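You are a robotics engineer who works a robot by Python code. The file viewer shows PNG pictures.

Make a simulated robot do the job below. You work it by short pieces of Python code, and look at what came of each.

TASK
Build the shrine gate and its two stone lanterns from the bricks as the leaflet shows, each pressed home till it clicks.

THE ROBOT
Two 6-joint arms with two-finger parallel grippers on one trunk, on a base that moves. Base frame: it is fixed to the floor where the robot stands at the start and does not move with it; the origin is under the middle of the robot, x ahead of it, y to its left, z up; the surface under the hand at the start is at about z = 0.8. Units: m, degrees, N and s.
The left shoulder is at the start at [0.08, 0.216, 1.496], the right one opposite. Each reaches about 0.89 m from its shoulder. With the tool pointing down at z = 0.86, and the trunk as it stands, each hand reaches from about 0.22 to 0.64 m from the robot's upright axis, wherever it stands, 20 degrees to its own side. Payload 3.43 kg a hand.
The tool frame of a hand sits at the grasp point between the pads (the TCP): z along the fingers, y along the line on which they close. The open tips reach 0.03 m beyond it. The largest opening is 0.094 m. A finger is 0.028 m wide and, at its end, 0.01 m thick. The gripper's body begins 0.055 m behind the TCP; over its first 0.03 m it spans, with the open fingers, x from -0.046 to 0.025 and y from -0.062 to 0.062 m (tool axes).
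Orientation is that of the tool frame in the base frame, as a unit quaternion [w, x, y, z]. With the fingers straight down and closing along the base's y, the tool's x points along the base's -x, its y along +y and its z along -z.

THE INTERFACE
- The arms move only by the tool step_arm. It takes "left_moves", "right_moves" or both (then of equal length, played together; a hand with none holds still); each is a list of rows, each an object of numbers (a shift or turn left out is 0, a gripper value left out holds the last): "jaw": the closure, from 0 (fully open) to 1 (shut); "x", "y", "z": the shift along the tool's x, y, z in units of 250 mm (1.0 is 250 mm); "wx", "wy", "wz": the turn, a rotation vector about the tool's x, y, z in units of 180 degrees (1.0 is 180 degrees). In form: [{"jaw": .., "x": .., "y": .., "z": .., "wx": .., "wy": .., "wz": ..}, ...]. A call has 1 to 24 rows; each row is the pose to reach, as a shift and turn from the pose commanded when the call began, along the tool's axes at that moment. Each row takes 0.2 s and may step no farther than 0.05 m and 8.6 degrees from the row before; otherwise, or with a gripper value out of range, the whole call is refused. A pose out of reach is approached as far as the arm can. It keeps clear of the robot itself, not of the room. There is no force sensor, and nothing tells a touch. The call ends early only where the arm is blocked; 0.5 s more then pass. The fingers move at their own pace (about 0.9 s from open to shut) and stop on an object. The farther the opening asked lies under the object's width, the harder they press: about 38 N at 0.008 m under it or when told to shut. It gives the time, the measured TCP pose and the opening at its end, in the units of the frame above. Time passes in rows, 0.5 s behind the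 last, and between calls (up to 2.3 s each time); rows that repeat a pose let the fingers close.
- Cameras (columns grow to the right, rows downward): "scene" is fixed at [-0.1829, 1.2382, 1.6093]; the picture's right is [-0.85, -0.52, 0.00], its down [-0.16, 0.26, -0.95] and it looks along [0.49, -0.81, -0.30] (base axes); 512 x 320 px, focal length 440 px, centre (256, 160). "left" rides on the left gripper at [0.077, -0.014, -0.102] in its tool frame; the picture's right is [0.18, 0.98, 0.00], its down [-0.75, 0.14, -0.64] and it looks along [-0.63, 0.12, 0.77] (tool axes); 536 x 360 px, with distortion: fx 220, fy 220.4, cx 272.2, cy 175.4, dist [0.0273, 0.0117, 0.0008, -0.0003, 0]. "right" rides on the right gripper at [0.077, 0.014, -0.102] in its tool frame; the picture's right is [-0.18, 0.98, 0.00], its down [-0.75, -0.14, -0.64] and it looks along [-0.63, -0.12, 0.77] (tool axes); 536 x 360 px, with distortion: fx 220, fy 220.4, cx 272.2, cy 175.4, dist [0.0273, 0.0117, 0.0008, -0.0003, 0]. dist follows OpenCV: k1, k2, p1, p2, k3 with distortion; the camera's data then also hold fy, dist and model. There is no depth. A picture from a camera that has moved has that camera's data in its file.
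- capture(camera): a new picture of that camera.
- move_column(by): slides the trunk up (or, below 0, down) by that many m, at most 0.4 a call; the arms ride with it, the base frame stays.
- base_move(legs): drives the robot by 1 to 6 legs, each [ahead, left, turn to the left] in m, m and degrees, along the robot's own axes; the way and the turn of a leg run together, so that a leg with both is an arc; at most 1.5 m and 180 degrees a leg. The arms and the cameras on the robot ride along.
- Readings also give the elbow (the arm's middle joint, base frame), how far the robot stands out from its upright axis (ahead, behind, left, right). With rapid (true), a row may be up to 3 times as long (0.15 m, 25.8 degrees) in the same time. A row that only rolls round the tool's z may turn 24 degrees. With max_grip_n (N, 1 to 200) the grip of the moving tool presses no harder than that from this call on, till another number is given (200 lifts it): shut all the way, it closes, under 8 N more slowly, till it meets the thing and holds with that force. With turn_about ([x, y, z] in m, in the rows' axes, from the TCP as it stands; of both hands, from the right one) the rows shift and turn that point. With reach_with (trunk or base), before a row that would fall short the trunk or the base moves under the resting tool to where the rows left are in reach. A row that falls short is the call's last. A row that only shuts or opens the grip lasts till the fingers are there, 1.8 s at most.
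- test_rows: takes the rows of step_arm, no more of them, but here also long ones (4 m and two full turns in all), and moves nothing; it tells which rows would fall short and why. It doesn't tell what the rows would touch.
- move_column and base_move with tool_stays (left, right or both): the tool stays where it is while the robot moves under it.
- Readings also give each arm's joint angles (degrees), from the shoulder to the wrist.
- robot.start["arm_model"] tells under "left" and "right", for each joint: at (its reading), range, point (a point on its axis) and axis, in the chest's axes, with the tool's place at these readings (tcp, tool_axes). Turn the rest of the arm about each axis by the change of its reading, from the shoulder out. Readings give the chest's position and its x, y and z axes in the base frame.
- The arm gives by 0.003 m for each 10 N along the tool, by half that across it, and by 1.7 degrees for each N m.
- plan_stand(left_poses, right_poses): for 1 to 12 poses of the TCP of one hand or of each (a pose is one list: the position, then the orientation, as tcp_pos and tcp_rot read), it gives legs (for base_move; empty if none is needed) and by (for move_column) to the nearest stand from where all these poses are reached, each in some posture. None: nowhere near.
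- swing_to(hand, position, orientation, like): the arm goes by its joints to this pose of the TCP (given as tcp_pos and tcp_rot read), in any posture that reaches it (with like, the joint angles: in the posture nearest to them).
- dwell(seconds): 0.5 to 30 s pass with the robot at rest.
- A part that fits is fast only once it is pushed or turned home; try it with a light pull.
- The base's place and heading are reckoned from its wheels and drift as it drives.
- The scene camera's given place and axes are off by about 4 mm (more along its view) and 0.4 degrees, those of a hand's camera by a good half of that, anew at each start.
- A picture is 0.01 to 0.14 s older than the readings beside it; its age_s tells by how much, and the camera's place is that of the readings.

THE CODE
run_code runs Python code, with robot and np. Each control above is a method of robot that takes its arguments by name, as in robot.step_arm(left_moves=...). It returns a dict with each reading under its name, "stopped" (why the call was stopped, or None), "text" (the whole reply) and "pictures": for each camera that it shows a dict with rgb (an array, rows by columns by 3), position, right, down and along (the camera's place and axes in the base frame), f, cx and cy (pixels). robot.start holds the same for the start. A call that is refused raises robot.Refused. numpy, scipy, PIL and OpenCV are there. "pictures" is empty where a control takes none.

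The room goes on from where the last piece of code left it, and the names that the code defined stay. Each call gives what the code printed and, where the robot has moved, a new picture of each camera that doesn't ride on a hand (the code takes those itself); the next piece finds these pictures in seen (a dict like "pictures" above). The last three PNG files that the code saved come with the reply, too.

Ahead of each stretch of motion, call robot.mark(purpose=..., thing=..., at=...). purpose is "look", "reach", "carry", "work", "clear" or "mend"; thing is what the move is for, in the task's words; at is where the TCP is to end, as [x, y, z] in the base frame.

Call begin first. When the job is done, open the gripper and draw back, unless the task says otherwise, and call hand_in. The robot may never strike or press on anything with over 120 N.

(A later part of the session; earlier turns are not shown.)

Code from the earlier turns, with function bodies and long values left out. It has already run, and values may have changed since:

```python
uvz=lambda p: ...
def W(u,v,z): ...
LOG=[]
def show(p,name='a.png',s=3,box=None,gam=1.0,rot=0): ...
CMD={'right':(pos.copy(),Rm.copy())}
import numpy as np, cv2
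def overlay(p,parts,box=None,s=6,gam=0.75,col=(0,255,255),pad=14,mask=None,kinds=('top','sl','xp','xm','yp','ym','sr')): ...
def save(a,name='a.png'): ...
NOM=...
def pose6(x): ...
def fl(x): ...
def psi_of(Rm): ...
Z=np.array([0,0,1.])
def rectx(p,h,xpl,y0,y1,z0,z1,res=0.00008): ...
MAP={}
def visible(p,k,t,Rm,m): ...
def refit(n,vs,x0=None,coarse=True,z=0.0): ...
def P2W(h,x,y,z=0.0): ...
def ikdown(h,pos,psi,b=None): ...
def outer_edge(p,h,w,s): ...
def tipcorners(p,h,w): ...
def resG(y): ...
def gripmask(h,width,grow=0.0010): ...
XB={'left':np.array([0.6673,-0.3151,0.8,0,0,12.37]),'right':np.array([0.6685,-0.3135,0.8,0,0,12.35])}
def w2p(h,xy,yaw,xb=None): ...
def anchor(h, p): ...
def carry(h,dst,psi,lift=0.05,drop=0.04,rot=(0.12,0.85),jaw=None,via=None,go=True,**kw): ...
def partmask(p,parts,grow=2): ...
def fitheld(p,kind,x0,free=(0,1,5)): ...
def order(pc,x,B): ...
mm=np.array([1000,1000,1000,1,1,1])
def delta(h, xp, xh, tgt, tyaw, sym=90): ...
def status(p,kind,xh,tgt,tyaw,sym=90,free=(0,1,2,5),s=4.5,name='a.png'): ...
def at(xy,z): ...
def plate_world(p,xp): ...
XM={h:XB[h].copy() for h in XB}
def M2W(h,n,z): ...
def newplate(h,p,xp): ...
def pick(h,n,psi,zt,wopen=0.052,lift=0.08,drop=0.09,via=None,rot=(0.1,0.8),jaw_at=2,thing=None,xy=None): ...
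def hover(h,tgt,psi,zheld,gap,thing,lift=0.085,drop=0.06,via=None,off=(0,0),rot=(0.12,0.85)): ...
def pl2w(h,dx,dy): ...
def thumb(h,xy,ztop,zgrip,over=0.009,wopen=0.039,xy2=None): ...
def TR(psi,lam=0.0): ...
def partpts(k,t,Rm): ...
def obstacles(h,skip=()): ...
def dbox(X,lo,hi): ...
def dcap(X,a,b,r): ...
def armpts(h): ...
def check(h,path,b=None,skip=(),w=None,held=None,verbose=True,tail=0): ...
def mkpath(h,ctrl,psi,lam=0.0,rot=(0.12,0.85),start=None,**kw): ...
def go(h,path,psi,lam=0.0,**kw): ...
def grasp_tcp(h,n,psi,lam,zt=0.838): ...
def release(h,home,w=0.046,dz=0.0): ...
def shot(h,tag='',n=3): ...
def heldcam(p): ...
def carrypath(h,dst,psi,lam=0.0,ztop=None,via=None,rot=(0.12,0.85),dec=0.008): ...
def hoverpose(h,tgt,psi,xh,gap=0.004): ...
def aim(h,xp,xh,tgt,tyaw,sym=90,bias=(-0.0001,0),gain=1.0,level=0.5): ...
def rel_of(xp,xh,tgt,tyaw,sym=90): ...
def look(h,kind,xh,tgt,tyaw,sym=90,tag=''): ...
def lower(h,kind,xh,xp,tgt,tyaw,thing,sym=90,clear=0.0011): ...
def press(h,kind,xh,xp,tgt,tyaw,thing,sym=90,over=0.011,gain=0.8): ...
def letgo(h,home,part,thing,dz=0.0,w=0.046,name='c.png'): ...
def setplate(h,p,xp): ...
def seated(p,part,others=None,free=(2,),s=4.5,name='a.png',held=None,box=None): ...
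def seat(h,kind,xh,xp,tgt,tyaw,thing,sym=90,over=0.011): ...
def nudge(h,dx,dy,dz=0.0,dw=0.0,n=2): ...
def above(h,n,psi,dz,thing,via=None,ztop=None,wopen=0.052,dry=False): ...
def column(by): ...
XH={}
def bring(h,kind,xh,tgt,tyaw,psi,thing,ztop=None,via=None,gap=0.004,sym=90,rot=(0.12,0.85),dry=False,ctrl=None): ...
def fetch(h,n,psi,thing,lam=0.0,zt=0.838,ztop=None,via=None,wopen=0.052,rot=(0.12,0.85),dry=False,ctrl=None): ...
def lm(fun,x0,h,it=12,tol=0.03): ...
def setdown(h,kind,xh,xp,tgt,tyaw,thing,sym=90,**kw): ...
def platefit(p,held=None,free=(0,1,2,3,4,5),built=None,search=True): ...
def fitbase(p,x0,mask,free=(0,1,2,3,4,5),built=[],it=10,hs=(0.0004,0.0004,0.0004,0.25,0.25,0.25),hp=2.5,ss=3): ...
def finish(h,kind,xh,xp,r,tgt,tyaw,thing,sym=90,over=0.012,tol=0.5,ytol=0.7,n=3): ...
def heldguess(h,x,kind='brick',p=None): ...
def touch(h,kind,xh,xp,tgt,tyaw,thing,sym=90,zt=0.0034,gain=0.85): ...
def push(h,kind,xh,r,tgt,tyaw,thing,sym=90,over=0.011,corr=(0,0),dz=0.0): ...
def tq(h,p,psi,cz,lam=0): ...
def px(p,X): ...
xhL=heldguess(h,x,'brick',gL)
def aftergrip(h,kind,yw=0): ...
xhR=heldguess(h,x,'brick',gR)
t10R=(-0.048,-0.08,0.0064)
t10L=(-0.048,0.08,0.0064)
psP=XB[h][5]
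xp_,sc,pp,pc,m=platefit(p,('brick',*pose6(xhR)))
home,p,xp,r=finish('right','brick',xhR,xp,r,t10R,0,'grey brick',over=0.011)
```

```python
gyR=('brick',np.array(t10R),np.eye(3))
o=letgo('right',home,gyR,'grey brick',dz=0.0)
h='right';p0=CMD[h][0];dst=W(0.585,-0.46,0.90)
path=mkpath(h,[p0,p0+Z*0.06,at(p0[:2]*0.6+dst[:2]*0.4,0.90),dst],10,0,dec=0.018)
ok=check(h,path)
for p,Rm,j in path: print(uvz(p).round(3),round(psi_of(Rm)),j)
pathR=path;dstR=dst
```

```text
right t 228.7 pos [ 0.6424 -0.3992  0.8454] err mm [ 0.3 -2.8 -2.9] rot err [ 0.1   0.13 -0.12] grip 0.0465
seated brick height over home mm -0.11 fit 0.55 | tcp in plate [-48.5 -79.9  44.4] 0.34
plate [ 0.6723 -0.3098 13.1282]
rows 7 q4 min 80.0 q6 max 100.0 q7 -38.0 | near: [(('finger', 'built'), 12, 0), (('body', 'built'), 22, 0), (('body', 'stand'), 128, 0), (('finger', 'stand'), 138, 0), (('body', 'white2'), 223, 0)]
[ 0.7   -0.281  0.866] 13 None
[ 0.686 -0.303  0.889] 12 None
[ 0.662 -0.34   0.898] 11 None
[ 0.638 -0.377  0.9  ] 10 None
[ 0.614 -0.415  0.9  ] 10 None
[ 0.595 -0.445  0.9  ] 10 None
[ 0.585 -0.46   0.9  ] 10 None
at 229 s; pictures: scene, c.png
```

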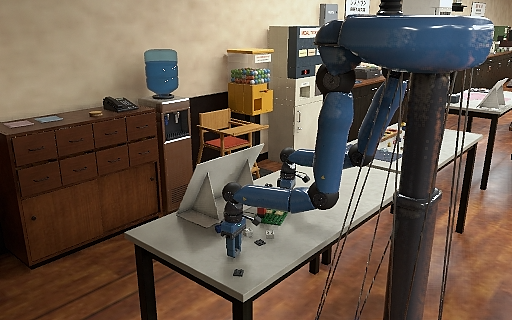

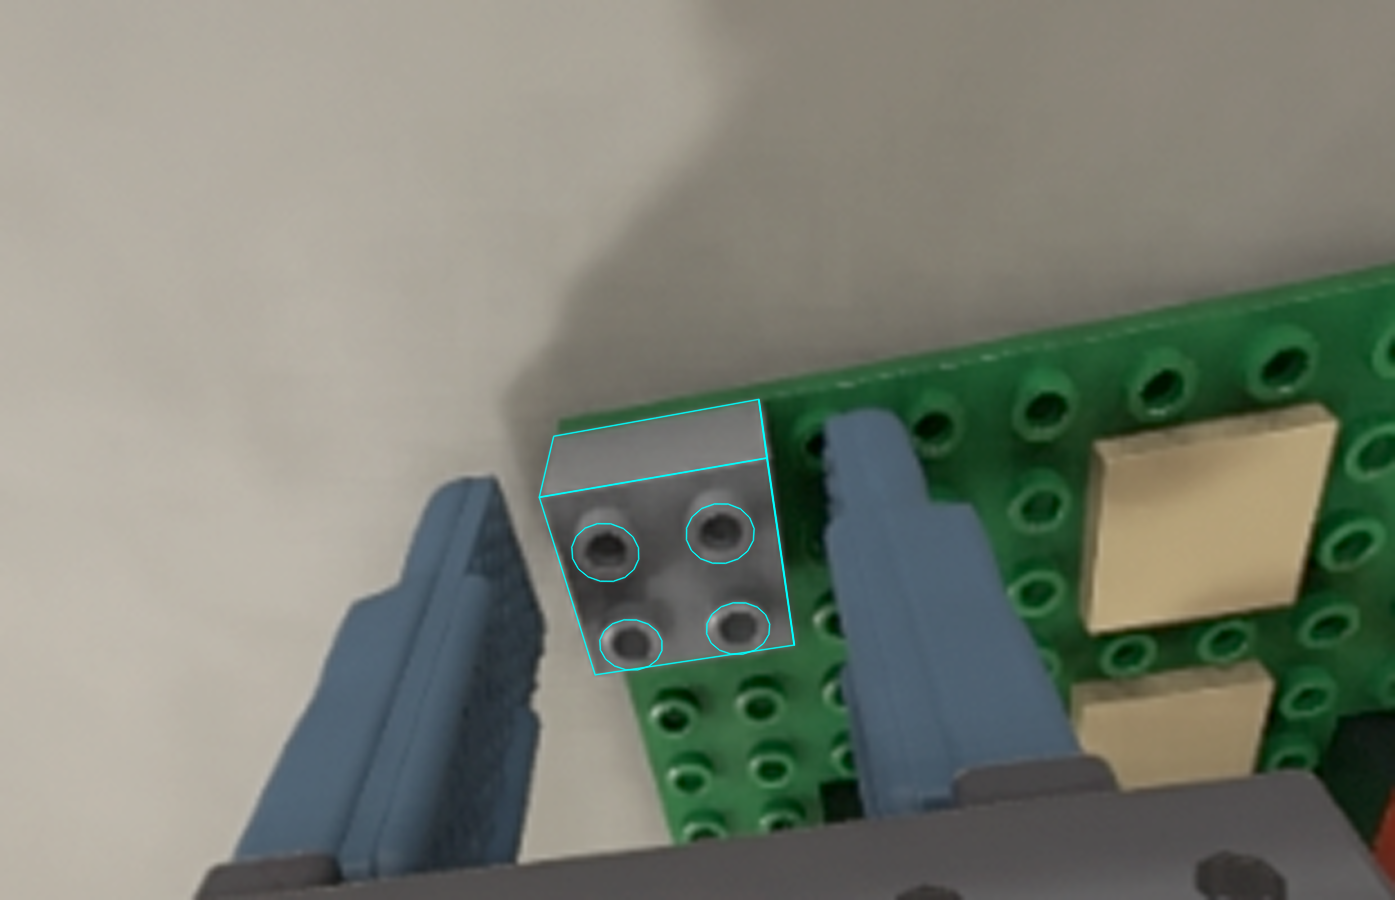

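```python
h='right';tc,Rc=NOM[h];m=gripmask(h,0.046)
K=[P2W(h,x,y,z) for x,y,z in [(0.016,0.08,0.096),(0.016,-0.08,0.096),(0.016,0.06,0.12),(0.016,-0.06,0.12),(0.016,0.06,0.006),(0.016,-0.06,0.006),(-0.064,0.096,0.0),(-0.064,-0.096,0.0),(-0.064,0.096,0.055),(-0.064,-0.096,0.055),(0.016,0,0.09)]]
res=[]
for u in (0.52,0.56,0.6,0.64,0.68):
  for v in (-0.42,-0.46):
    for z in (0.89,0.93):
      for ps in range(-60,130,5):
        for lam in (0,15,30):
          Rm=TR(ps,lam);c=W(u,v,z)+Rm@tc;Rw=Rm@Rc;D=(np.array(K)-c)@Rw
          if D[:,2].min()<0.03: continue
          rr=(D[:,:2]/D[:,2:]);r2=(rr**2).sum(1,keepdims=True);P=rr*(1+0.0273*r2+0.0117*r2**2)*220+[272,175]
          n=sum(3<a<532 and 3<b<356 and not m[int(b),int(a)] for a,b in P)
          res.append((n,-round(np.linalg.norm(np.array(K)-c,axis=1).mean(),3),u,v,z,ps,lam))
res.sort(reverse=True)
for lam in (0,15,30): print([r for r in res if r[-1]==lam][:6])
```

```text
[(np.int64(7), np.float64(-0.353), 0.6, -0.42, 0.93, 125, 0), (np.int64(7), np.float64(-0.367), 0.56, -0.42, 0.93, 120, 0), (np.int64(7), np.float64(-0.4), 0.56, -0.46, 0.93, 120, 0), (np.int64(6), np.float64(-0.324), 0.68, -0.42, 0.93, 10, 0), (np.int64(6), np.float64(-0.33), 0.64, -0.42, 0.93, 0, 0), (6, np.float64(-0.348), 0.64, -0.42, 0.93, 125, 0)]
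[(np.int64(8), np.float64(-0.338), 0.6, -0.42, 0.89, 125, 15), (np.int64(8), np.float64(-0.353), 0.6, -0.42, 0.93, 125, 15), (np.int64(8), np.float64(-0.367), 0.56, -0.42, 0.93, 120, 15), (np.int64(8), np.float64(-0.389), 0.6, -0.46, 0.93, 125, 15), (np.int64(8), np.float64(-0.392), 0.52, -0.42, 0.93, 110, 15), (np.int64(8), np.float64(-0.402), 0.56, -0.46, 0.93, 120, 15)]
[(np.int64(9), np.float64(-0.351), 0.6, -0.42, 0.93, 125, 30), (np.int64(9), np.float64(-0.358), 0.6, -0.42, 0.93, 120, 30), (np.int64(9), np.float64(-0.372), 0.56, -0.42, 0.93, 115, 30), (np.int64(9), np.float64(-0.388), 0.6, -0.46, 0.93, 125, 30), (9, np.float64(-0.394), 0.6, -0.46, 0.93, 120, 30), (np.int64(9), np.float64(-0.425), 0.52, -0.46, 0.93, 110, 30)]
at 229 s; pictures: none, as the robot has not moved
```

```python
h='right';p0=CMD[h][0];dst=W(0.60,-0.46,0.92)
path=mkpath(h,[p0,p0+Z*0.075,at(p0[:2]*0.6+dst[:2]*0.4,0.92),dst],5,0,dec=0.018)
assert check(h,path)
robot.mark(purpose='clear',thing='grey brick',at=fl(dst));go(h,path,5,0)
pr=shot(h,'parked');show(pr,'c.png',2.5,rot=180)
h='left';psP=XB[h][5]
p,xp,r,xf=bring(h,'brick',xhL,t10L,0,psP,'grey brick',ztop=0.905)
xp_,sc,pp,pc,m=platefit(p,('brick',*pose6(xhL)))
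save(overlay(pc,pp[:1]+[('brick',*pose6(xhL))],box=(0,60,436,290),s=3.5))
```

```text
rows 7 q4 min 80.0 q6 max 103.6 q7 -32.0 | near: [(('finger', 'built'), 12, 0), (('body', 'built'), 22, 0), (('body', 'stand'), 127, 0), (('finger', 'stand'), 137, 0), (('body', 'white2'), 222, 0)]
right t 230.5 pos [ 0.5119 -0.5591  0.915 ] err mm [ 0.9 -1.9 -5. ] rot err [ 0.34  0.01 -0.07] grip 0.0465
rows 11 q4 min 80.0 q6 max 99.5 q7 52.0 | near: [(('body', 'built'), 18, 8), (('held', 'white2'), 32, 5), (('finger', 'white2'), 39, 6), (('held', 'white1'), 40, 4), (('finger', 'built'), 41, 7)]
left t 233.2 pos [ 0.6053 -0.2395  0.8509] err mm [0.6 1.  0.2] rot err [ 0.01 -0.11  0.04] grip 0.0302
Traceback (most recent call last):
  File "code67", line 10, in bring
    p=shot(h,'hover');x,sc,pt=fitheld(p,kind,xh,(0,1,2,5));print('held over plate',x*mm,round(sc,2),'before',xh*mm)
                              ~~~~~~~^^^^^^^^^^^^^^^^^^^^^
  File "code29", line 6, in fitheld
    h=p['cam'];pc=heldcam(p);m=gripmask(h,ST[h+'_grip_width'],0.0006)
                  ~~~~~~~^^^
  File "code47", line 8, in heldcam
    q=dict(p);q.update(nomcam(p['cam'],np.zeros(3),TR(0,p.get('lam',0.0))));return q
                       ~~~~~~^^^^^^^^^^^^^^^^^^^^^^^^^^^^^^^^^^^^^^^^^^^^^
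  File "code14", line 7, in nomcam
    t,Rc=(C or CAM)[h]; Rc=Rm@Rc; p={k:P[h][k] for k in('f','fy','cx','cy','dist')}; p.update(position=pos+Rm@t,right=Rc[:,0],down=Rc[:,1],along=Rc[:,2]); return p
                                       ~^^^
IndexError: only integers, slices (`:`), ellipsis (`...`), numpy.newaxis (`None`) and integer or boolean arrays are valid indices
at 233 s; pictures: scene, c.png
```

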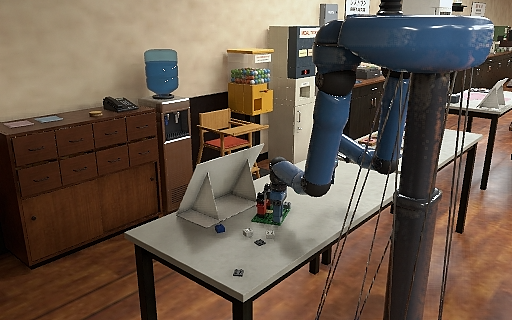

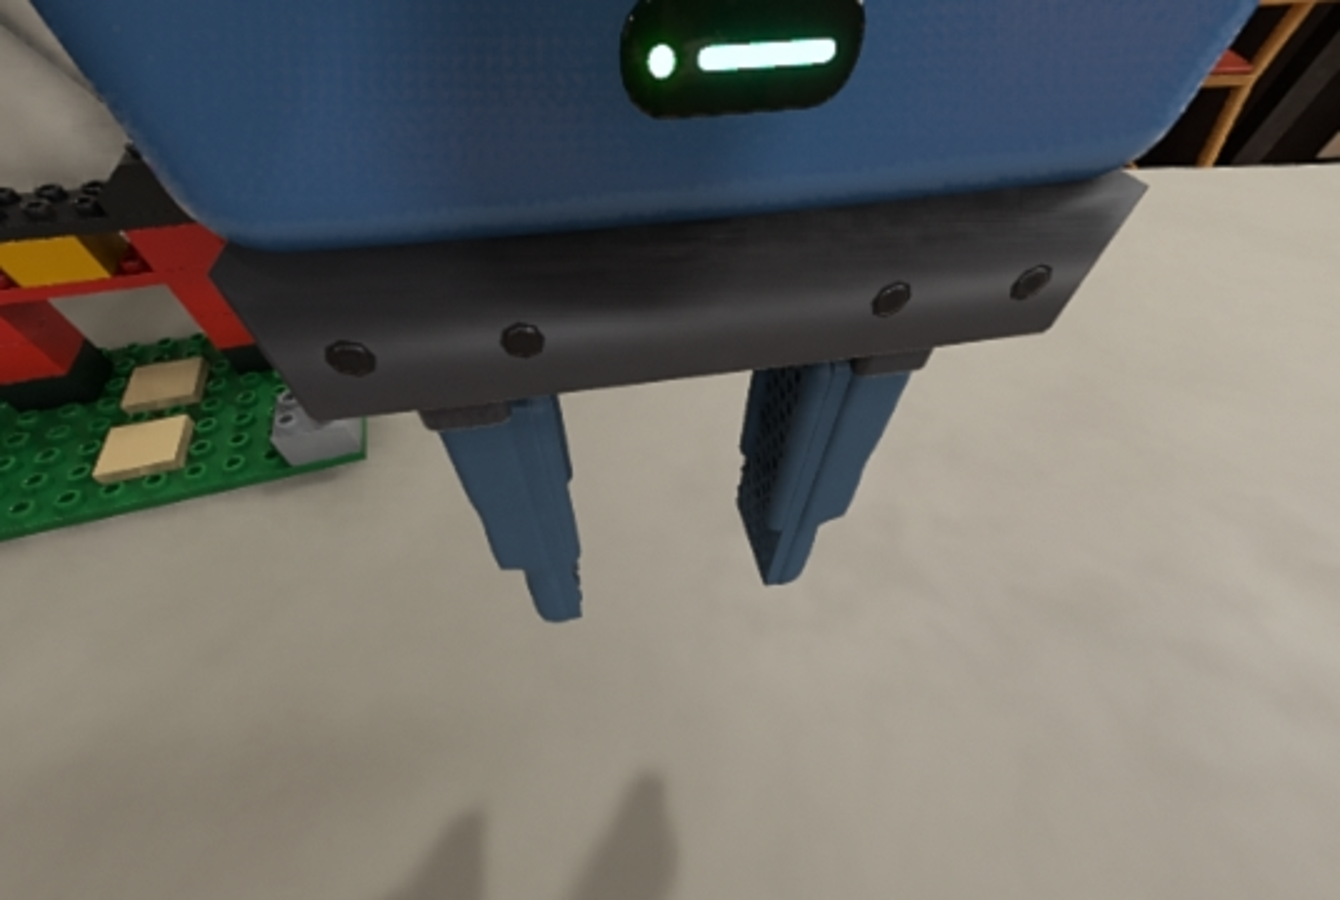

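```python
import types,dis
def gl(code):
    s={i.argval for i in dis.get_instructions(code) if i.opname=='LOAD_GLOBAL'}
    for c_ in code.co_consts:
        if isinstance(c_,types.CodeType): s|=gl(c_)
    return s
for k_,f_ in list(globals().items()):
    if isinstance(f_,types.FunctionType) and f_.__globals__ is globals():
        b_=gl(f_.__code__)&{'K','D','P','res','m','c','u','v','z','n','rr','r2','Rw','Rc','tc','lam','ps','o','x','ims','q','q0','b0','sv','tq','px','ok','dst','path','sc','pt','pp','pc'}
        if b_: print(k_,b_)
P={'left':LOG[0],'right':LOG[1],'scene':LOG[2]}
h='left';p=shot(h,'hover');x,sc,pt=fitheld(p,'brick',xhL,(0,1,2,5));print('held over plate',x*mm,round(sc,2),'before',xhL*mm)
p,xp,r,pp,pc=look(h,'brick',xhL,t10L,0,90,'hover')
save(overlay(pc,pp[:1]+[('brick',*pose6(xhL))],box=(0,60,436,290),s=3.5))
```

```text
camof {'P'}
pose_for {'P'}
tq {'b0'}
nomcam {'P'}
held over plate [  1.1102  -0.2276 -37.1438   0.       0.      -0.0623] 0.43 before [  1.1133  -0.2175 -37.3749   0.       0.       0.08  ]
hover rel mm [0.52 3.73 6.93] yaw 0.16 tilt [-0.02  0.37] fit 0.41 plate [ 0.671  -0.3105  0.8004 13.1206]
at 233 s; pictures: a.png
```

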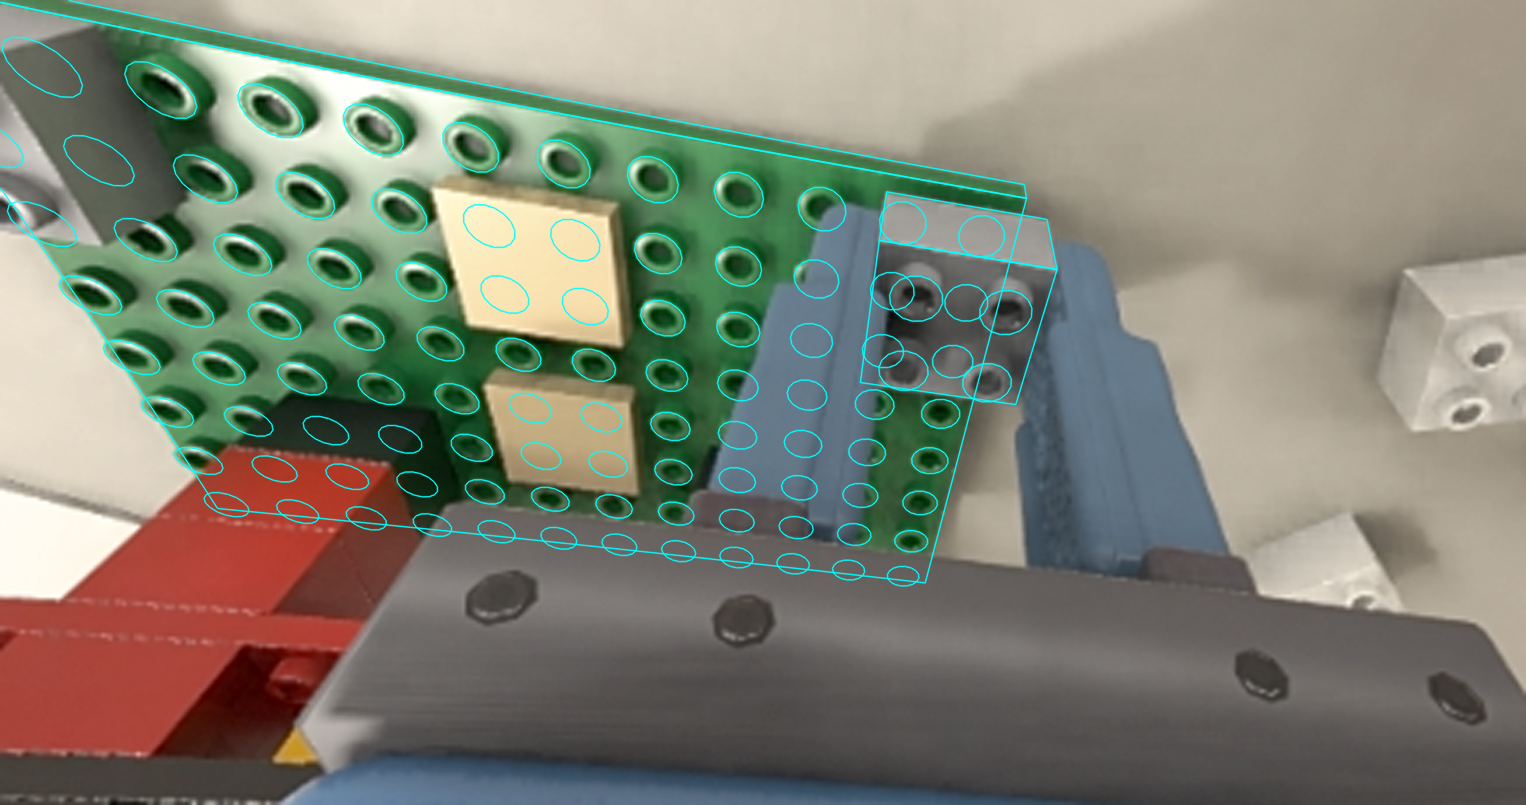

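```python
home,p,xp,r=touch('left','brick',xhL,xp,t10L,0,'grey brick',gain=0.97,zt=0.004)
home,p,xp,r=finish('left','brick',xhL,xp,r,t10L,0,'grey brick',over=0.011)
```

```text
shift mm [ 0.6836 -3.6545 -6.9286] turn -0.16 tilt [-0.02  0.37]
left t 234.1 pos [ 0.6063 -0.2439  0.8487] err mm [0.9 0.2 1. ] rot err [0.11 0.01 0.2 ] grip 0.0302
touch rel mm [-0.1   0.49  4.77] yaw 0.19 tilt [-0.11  0.31] fit 0.39 plate [ 0.6707 -0.3106  0.8005 13.204 ]
   error [-0.65  0.54] 0.19
left t 234.7 pos [ 0.6051 -0.2437  0.8472] err mm [-0.9  0.7 -0. ] rot err [0.  0.  0.2] grip 0.0302
slid rel mm [-0.05  0.3   4.2 ] yaw 0.2 tilt [-0.12  0.37] fit 0.39 plate [ 0.67   -0.3115  0.8    13.0282]
   error [-0.4   0.36] 0.2
left t 235.8 pos [ 0.6061 -0.2434  0.8431] err mm [-0.1  1.2 11.4] rot err [ 0.03 -0.23  0.31] grip 0.0302
pressed rel mm [ 0.37  0.05 -0.55] yaw 0.07 tilt [-0.08  0.45] fit 0.39 plate [ 0.6712 -0.3113  0.8001 13.2524]
at 236 s; pictures: scene, a.png
```

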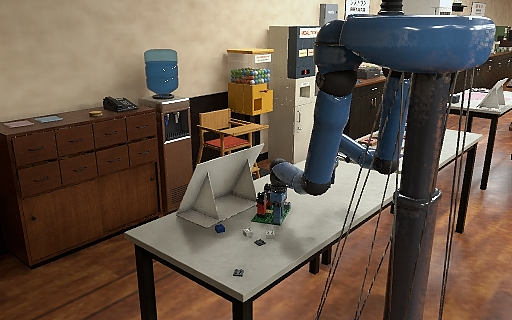

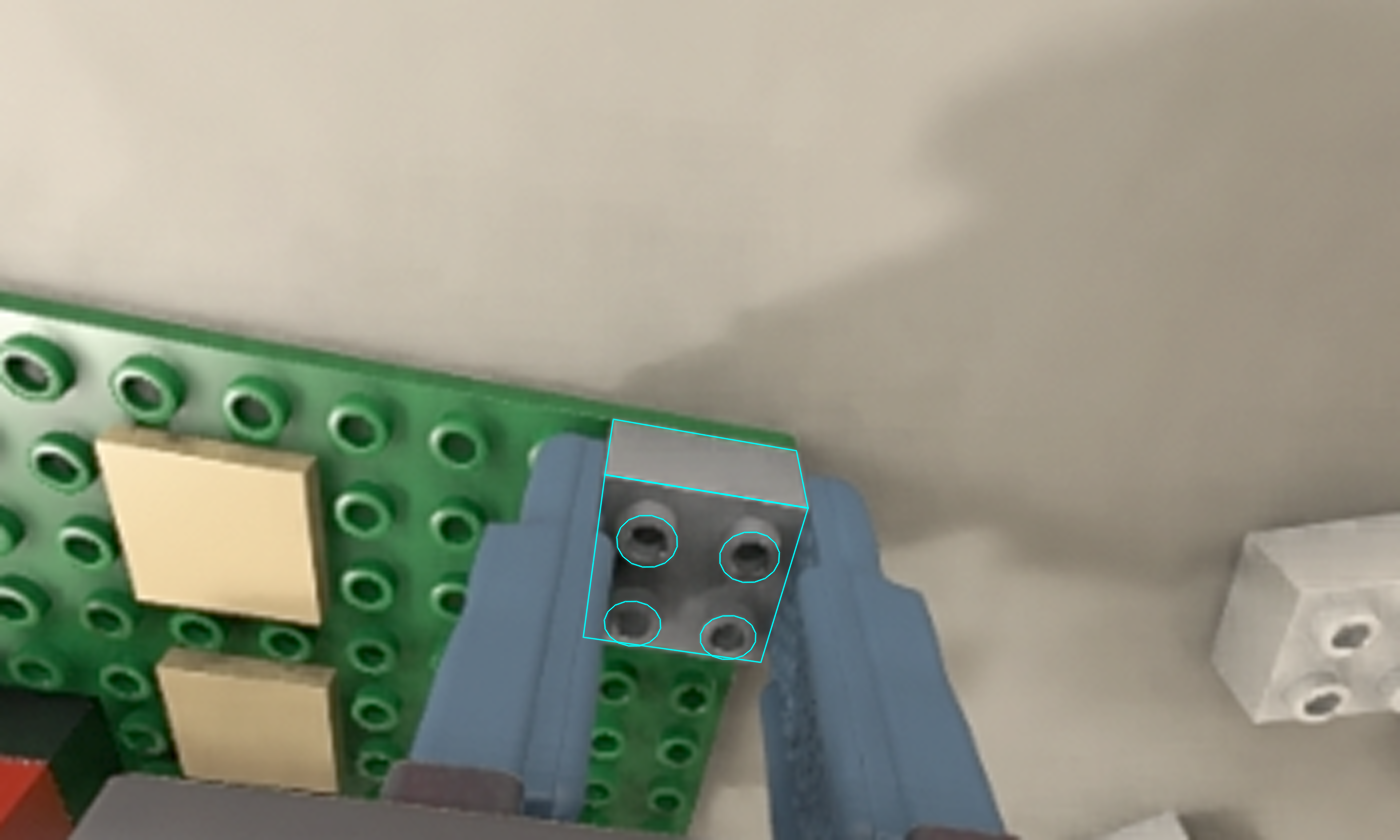

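```python
gyL=('brick',np.array(t10L),np.eye(3))
o=letgo('left',home,gyL,'grey brick',dz=0.0)
h='left';psW=MAP['white2'][2]+XM[h][5];tg=grasp_tcp(h,'white2',psW,0,0.838)
ctrl=[CMD[h][0]+Z*0.07,at(CMD[h][0][:2]*0.5+tg[:2]*0.5-[0.015,0],0.905)]
path=fetch(h,'white2',psW,'white brick',ctrl=ctrl,wopen=0.048,rot=(0.35,0.85),dry=True)
for p,Rm,j in path: print(uvz(p).round(3),round(psi_of(Rm)),j)
```

```text
left t 237.0 pos [ 0.6062 -0.2441  0.8438] err mm [-0.   0.5  1.1] rot err [ 0.01 -0.11  0.31] grip 0.0464
seated brick height over home mm 0.01 fit 0.44 | tcp in plate [-49.2  80.6  44. ] 0.4
plate [ 0.6716 -0.3115 13.2283]
rows 9 q4 min 82.0 q6 max 98.8 q7 59.0 | near: [(('finger', 'built'), 7, 0), (('finger', 'dg1'), 16, 8), (('body', 'built'), 19, 0), (('finger', 'white1'), 51, 8), (('body', 'white1'), 74, 8)]
[ 0.638 -0.134  0.86 ] 13 None
[ 0.629 -0.118  0.888] 13 None
[ 0.61  -0.082  0.895] 17 0.4893617021276596
[ 0.6   -0.059  0.887] 24 0.4893617021276596
[ 0.594 -0.041  0.876] 30 0.4893617021276596
[ 0.591 -0.028  0.859] 33 0.4893617021276596
[ 0.59  -0.023  0.844] 33 0.4893617021276596
[ 0.59  -0.023  0.836] 33 0.4893617021276596
[ 0.59  -0.023  0.836] 33 1.0
at 237 s; pictures: scene, c.png
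```

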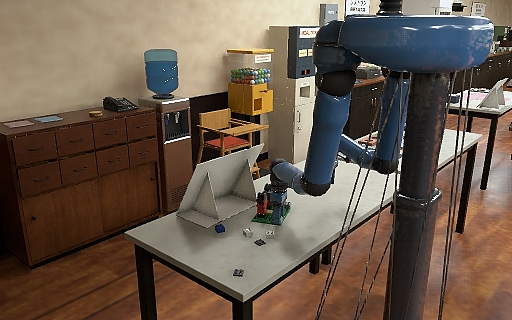

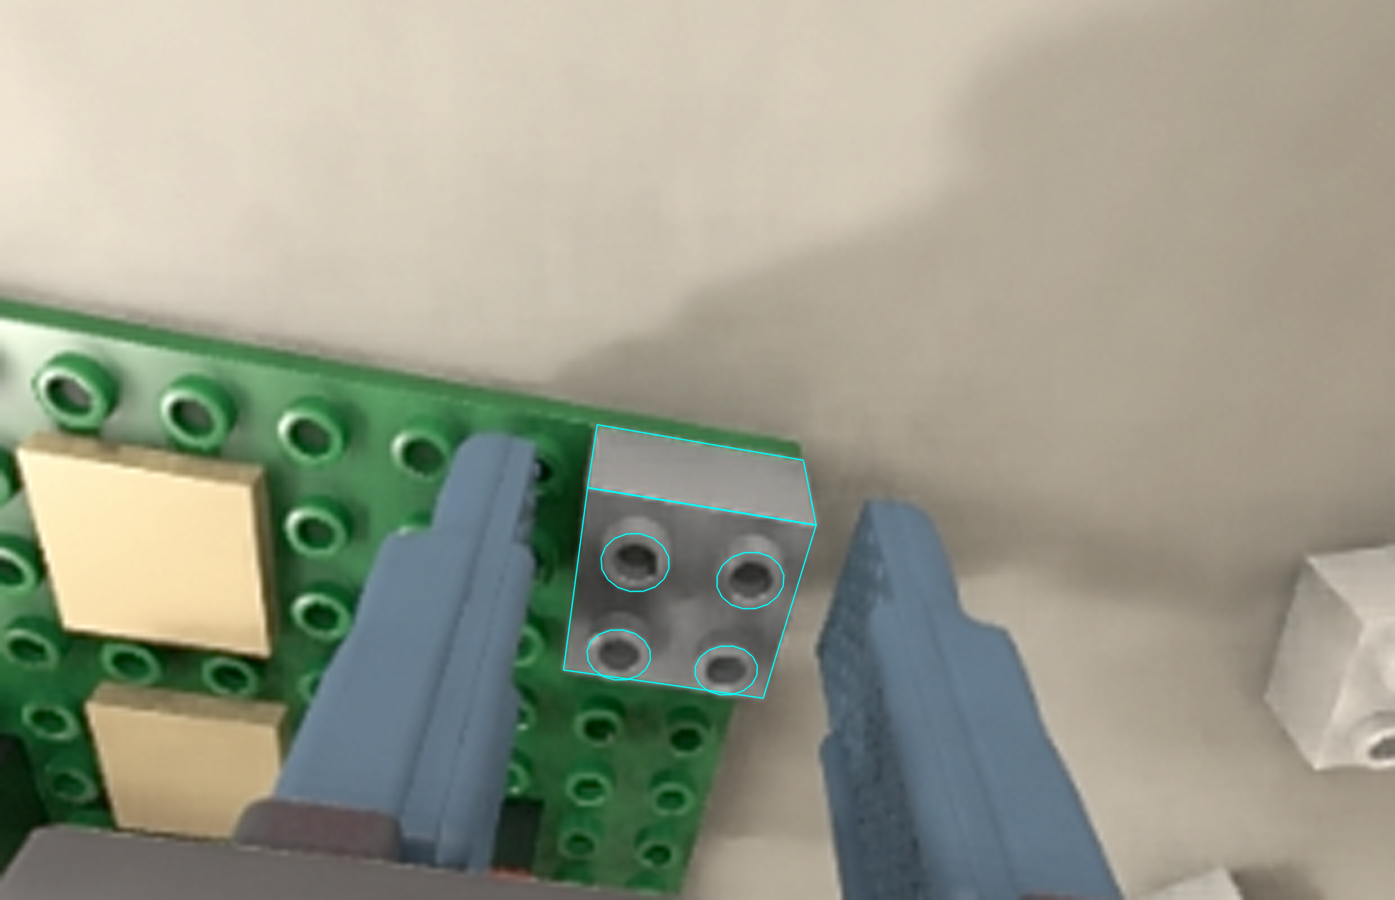

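```python
h='left'
x,gL=fetch(h,'white2',psW,'white brick',ctrl=ctrl,wopen=0.048,rot=(0.35,0.85));XH[h]=x
xhL=heldguess(h,x,'brick',gL)
t11R=(-0.048,-0.08,0.0256);t11L=(-0.048,0.08,0.0256);psP=XB[h][5]
ctrl=[CMD[h][0]+Z*0.07,P2W(h,-0.085,0.12,0.11),P2W(h,-0.075,-0.04,0.11)]
path=bring(h,'brick',xhL,t11R,0,psP,'white brick',ctrl=ctrl,rot=(0.05,0.4),dry=True)
for p,Rm,j in path: print(uvz(p).round(3),round(psi_of(Rm)),j)
```

```text
rows 9 q4 min 82.0 q6 max 98.8 q7 59.0 | near: [(('finger', 'built'), 7, 0), (('finger', 'dg1'), 16, 8), (('body', 'built'), 19, 0), (('finger', 'white1'), 51, 8), (('body', 'white1'), 74, 8)]
left t 239.8 pos [ 0.5766 -0.125   0.8374] err mm [-0.3 -0.3  0.9] rot err [-0.28  0.16 -0.11] grip 0.0303
held free [  0.518   -0.28   -37.8245   0.       0.       0.0657] 0.5 z by readings 37.76
held taken as [  0.1979  -0.3171 -37.1922   0.       0.       0.08  ]
rows 11 q4 min 42.0 q6 max 99.8 q7 63.0 | near: [(('body', 'built'), 21, 10), (('held', 'built'), 24, 8), (('finger', 'dg1'), 29, 0), (('held', 'dg1'), 30, 0), (('finger', 'built'), 31, 8)]
[ 0.59  -0.025  0.854] 33 None
[ 0.592 -0.045  0.879] 27 None
[ 0.601 -0.082  0.895] 19 None
[ 0.614 -0.123  0.903] 14 None
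[ 0.63  -0.164  0.907] 13 None
[ 0.649 -0.204  0.908] 13 None
[ 0.668 -0.238  0.907] 13 None
[ 0.685 -0.263  0.902] 13 None
[ 0.698 -0.278  0.891] 13 None
[ 0.702 -0.282  0.877] 13 None
[ 0.703 -0.282  0.87 ] 13 None
at 240 s; pictures: scene, b.png
```

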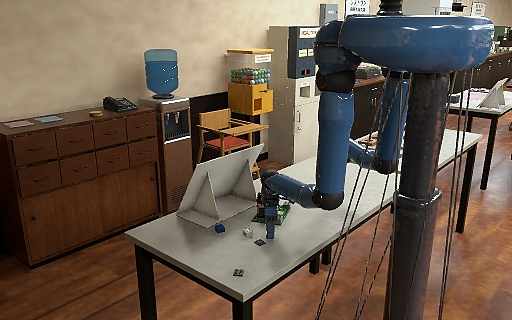

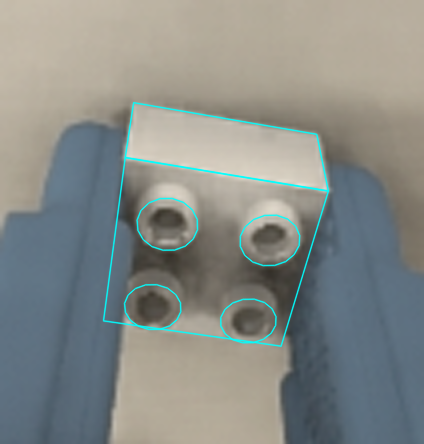

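```python
p,xp,r,xf=bring('left','brick',xhL,t11R,0,psP,'white brick',ctrl=ctrl,rot=(0.05,0.4))
xp_,sc,pp,pc,m=platefit(p,('brick',*pose6(xhL)))
t_,R_=pose6(xp_)
save(overlay(pc,pp[:1]+[('brick',t_+R_@np.array(t10R),R_),('brick',*pose6(xhL))],box=(150,60,536,290),s=3.8))
```

```text
rows 11 q4 min 42.0 q6 max 99.8 q7 63.0 | near: [(('body', 'built'), 21, 10), (('held', 'built'), 24, 8), (('finger', 'dg1'), 29, 0), (('held', 'dg1'), 30, 0), (('finger', 'built'), 31, 8)]
left t 242.5 pos [ 0.6426 -0.399   0.8719] err mm [-0.3  1.1  2.2] rot err [-0.1  -0.13  0.33] grip 0.0303
held over plate [  0.2559  -0.2584 -37.176    0.       0.      -0.1266] 0.37 before [  0.1979  -0.3171 -37.1922   0.       0.       0.08  ]
hover rel mm [0.48 1.1  8.31] yaw 0.05 tilt [0.01 0.39] fit 0.26 plate [ 0.6711 -0.3115  0.8003 13.3216]
at 242 s; pictures: scene, a.png
```

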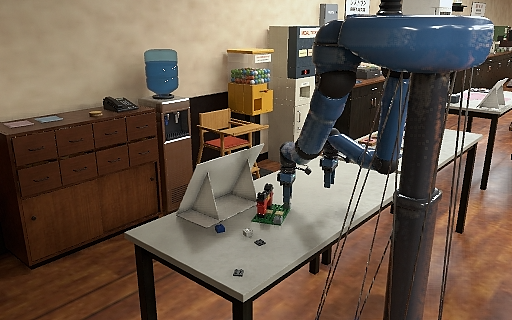

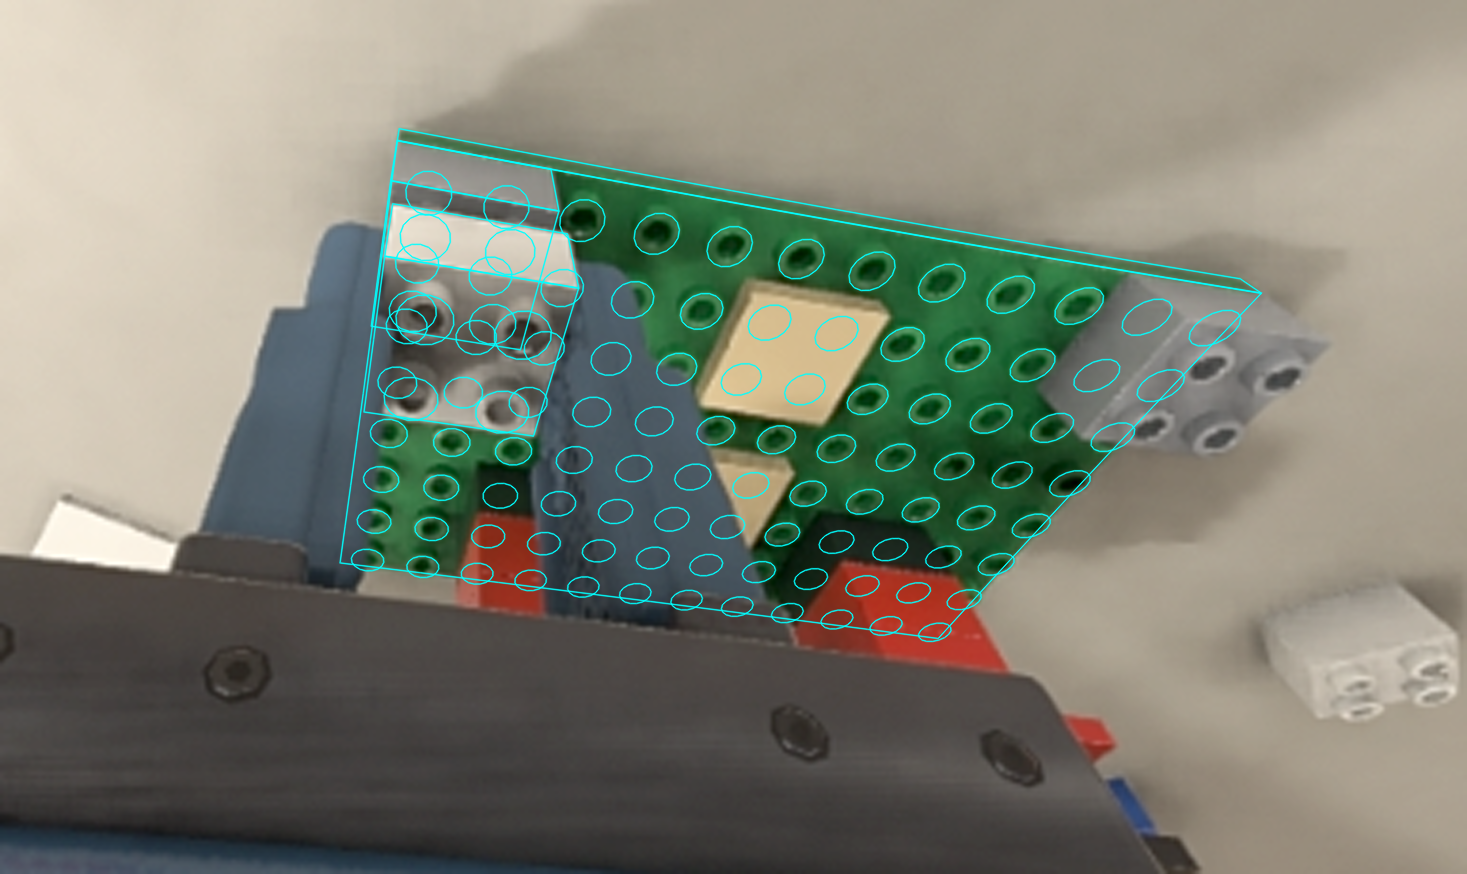

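```python
home,p,xp,r=touch('left','brick',xhL,xp,t11R,0,'white brick',gain=0.95,zt=0.0038)
home,p,xp,r=finish('left','brick',xhL,xp,r,t11R,0,'white brick',over=0.011)
```

```text
shift mm [ 0.1777 -1.068  -8.2862] turn -0.25 tilt [0.01 0.39]
left t 243.2 pos [ 0.6424 -0.4     0.8668] err mm [-0.7  1.1  1.6] rot err [-0.2  -0.25 -0.01] grip 0.0303
touch rel mm [0.25 0.14 3.28] yaw -0.25 tilt [0.02 0.34] fit 0.27 plate [ 0.671  -0.3116  0.8    13.2735]
   error [-0.42  0.19] -0.25
left t 244.2 pos [ 0.6436 -0.4007  0.8625] err mm [ 0.3  0.5 11.9] rot err [-0.1  -0.13 -0.01] grip 0.0303
pressed rel mm [ 0.37  0.09 -0.4 ] yaw -0.18 tilt [0.05 0.19] fit 0.28 plate [ 0.6714 -0.3116  0.7997 13.2784]
at 244 s; pictures: scene, a.png
```

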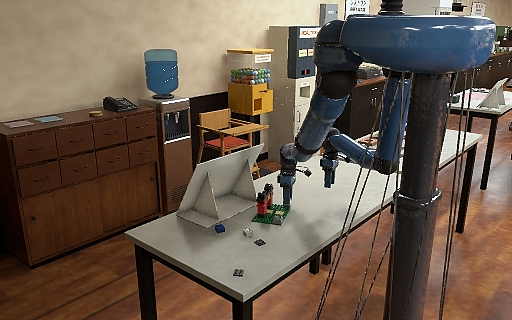

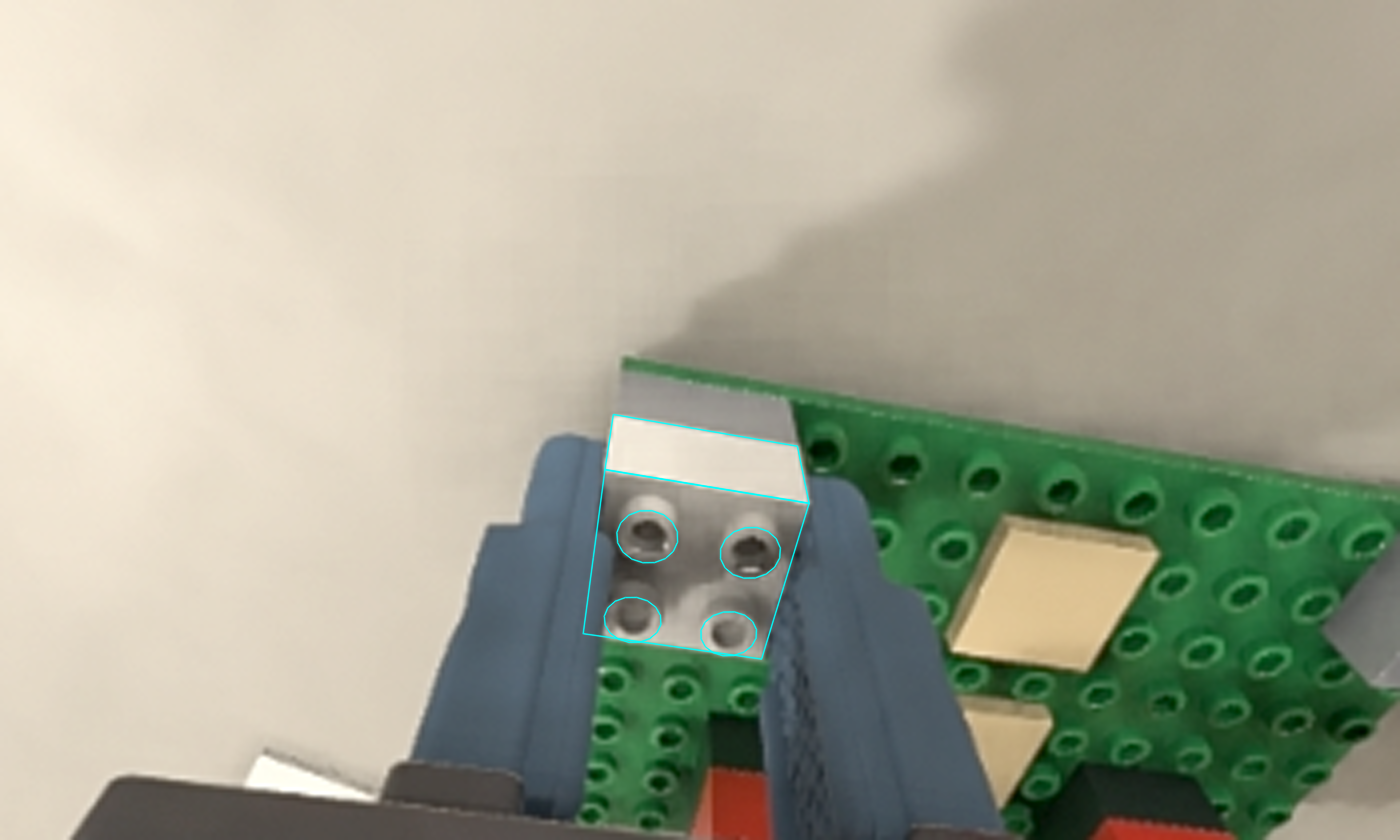

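```python
whR=('brick',np.array(t11R),np.eye(3))
o=letgo('left',home,whR,'white brick',dz=0.0)
h='left';psW=MAP['white1'][2]+XM[h][5]-90;tg=grasp_tcp(h,'white1',psW,0,0.838)
ctrl=[CMD[h][0]+Z*0.07,P2W(h,-0.07,-0.05,0.12),P2W(h,-0.10,0.15,0.11),at(tg[:2],0.90)]
path=fetch(h,'white1',psW,'white brick',ctrl=ctrl,wopen=0.048,rot=(0.5,0.88),dry=True)
for p,Rm,j in path: print(uvz(p).round(3),round(psi_of(Rm)),j)
```

```text
left t 245.2 pos [ 0.6443 -0.4003  0.8612] err mm [ 1.   0.9 -0.4] rot err [-0.1  -0.13 -0.01] grip 0.0463
seated brick height over home mm 0.06 fit 0.43 | tcp in plate [-48.2 -78.5  60.9] 0.3
plate [ 0.6717 -0.312  13.189 ]
rows 15 q4 min 44.0 q6 max 99.6 q7 -12.0 | near: [(('finger', 'built'), 8, 0), (('body', 'built'), 27, 0), (('finger', 'dg1'), 52, 13), (('finger', 'blue'), 61, 13), (('arm', 'arm'), 71, 0)]
[ 0.702 -0.282  0.879] 13 None
[ 0.688 -0.266  0.905] 13 None
[ 0.667 -0.227  0.913] 13 0.4893617021276596
[ 0.652 -0.184  0.913] 13 0.4893617021276596
[ 0.643 -0.14   0.91 ] 13 0.4893617021276596
[ 0.639 -0.096  0.906] 11 0.4893617021276596
[ 0.641 -0.058  0.9  ] 3 0.4893617021276596
[ 0.646 -0.032  0.895] -5 0.4893617021276596
[ 0.652 -0.011  0.889] -13 0.4893617021276596
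[0.657 0.003 0.882] -20 0.4893617021276596
[0.662 0.012 0.873] -26 0.4893617021276596
[0.666 0.019 0.86 ] -29 0.4893617021276596
[0.667 0.02  0.844] -29 0.4893617021276596
[0.667 0.02  0.836] -29 0.4893617021276596
[0.667 0.02  0.836] -29 1.0
at 245 s; pictures: scene, c.png
```

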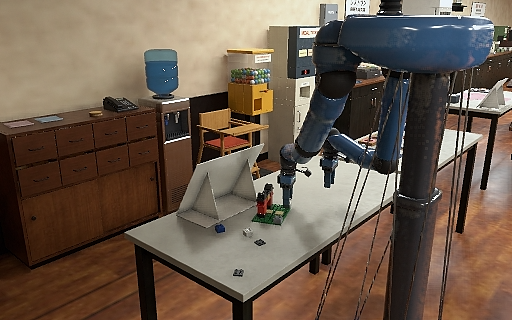

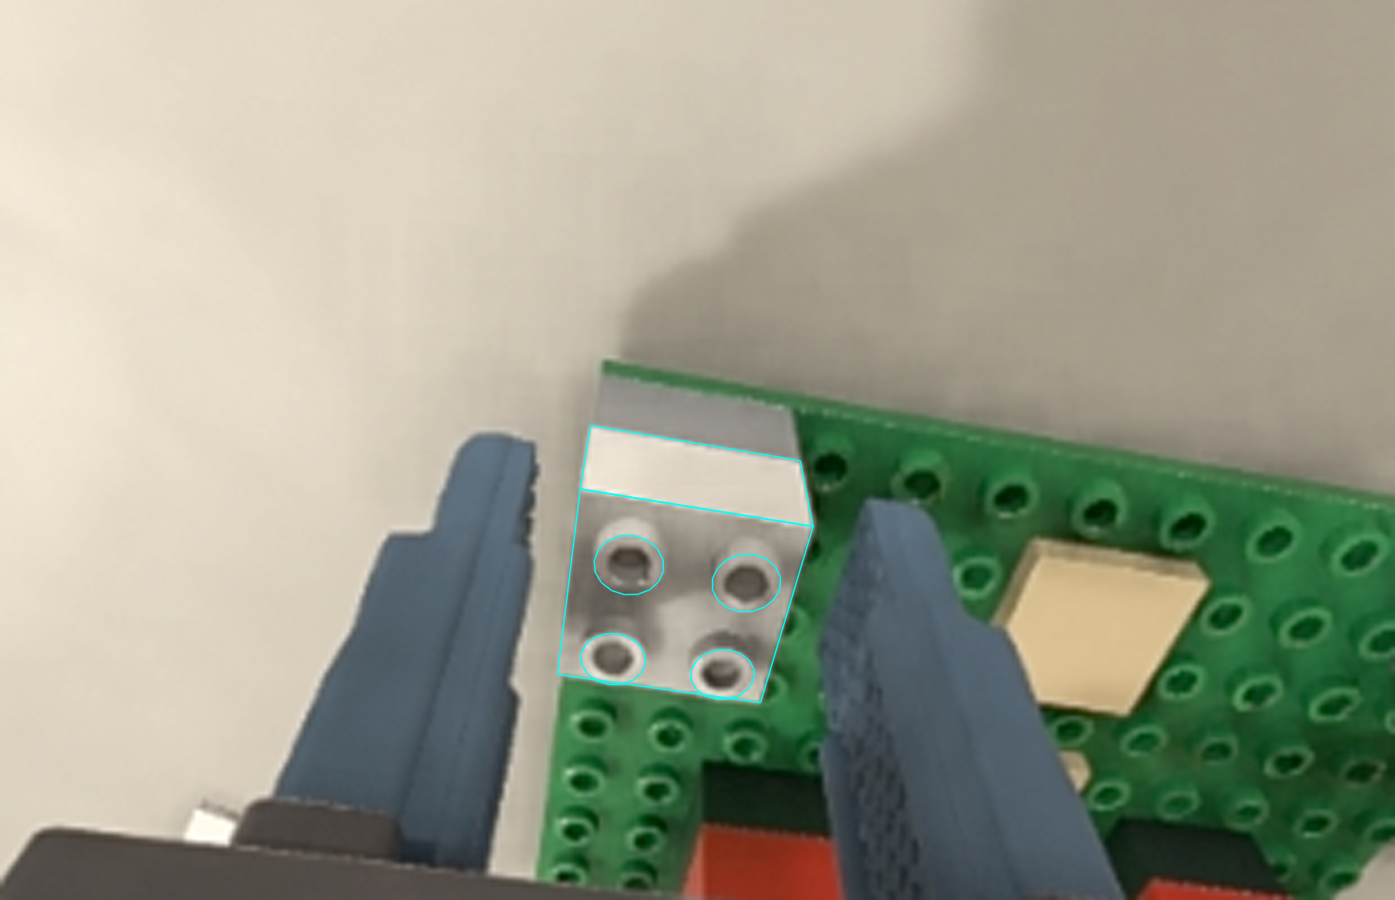

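```python
h='left'
x,gL=fetch(h,'white1',psW,'white brick',ctrl=ctrl,wopen=0.048,rot=(0.5,0.88));XH[h]=x
xhL=heldguess(h,x,'brick',gL);psP=XB[h][5]
ctrl=[CMD[h][0]+Z*0.07,P2W(h,-0.075,0.16,0.11)]
path=bring(h,'brick',xhL,t11L,0,psP,'white brick',ctrl=ctrl,rot=(0.08,0.6),dry=True)
for p,Rm,j in path: print(uvz(p).round(3),round(psi_of(Rm)),j)
show(gL,'c.png',2.5)
```

```text
rows 15 q4 min 44.0 q6 max 99.6 q7 -12.0 | near: [(('finger', 'built'), 8, 0), (('body', 'built'), 27, 0), (('finger', 'dg1'), 52, 13), (('finger', 'blue'), 61, 13), (('arm', 'arm'), 71, 0)]
left t 249.0 pos [ 0.6603 -0.095   0.839 ] err mm [0.  0.7 2.5] rot err [-0.08  0.14 -0.07] grip 0.0304
held free [  0.979   -0.3285 -36.9251   0.       0.      89.6812] 0.45 z by readings 38.53
held taken as [  1.102   -0.3239 -37.1263   0.       0.      90.08  ]
rows 11 q4 min 83.0 q6 max 100.1 q7 53.0 | near: [(('body', 'built'), 22, 10), (('held', 'built'), 23, 8), (('finger', 'built'), 30, 8), (('held', 'dg1'), 50, 0), (('finger', 'dg1'), 53, 0)]
[0.665 0.018 0.853] -29 None
[0.657 0.007 0.874] -24 None
[ 0.647 -0.008  0.886] -16 None
[ 0.639 -0.024  0.894] -9 None
[ 0.633 -0.041  0.9  ] -1 None
[ 0.627 -0.061  0.904] 6 None
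[ 0.625 -0.084  0.906] 13 None
[ 0.628 -0.113  0.902] 13 None
[ 0.635 -0.13   0.89 ] 13 None
[ 0.638 -0.136  0.877] 13 None
[ 0.639 -0.136  0.87 ] 13 None
at 249 s; pictures: scene, b.png, c.png
```

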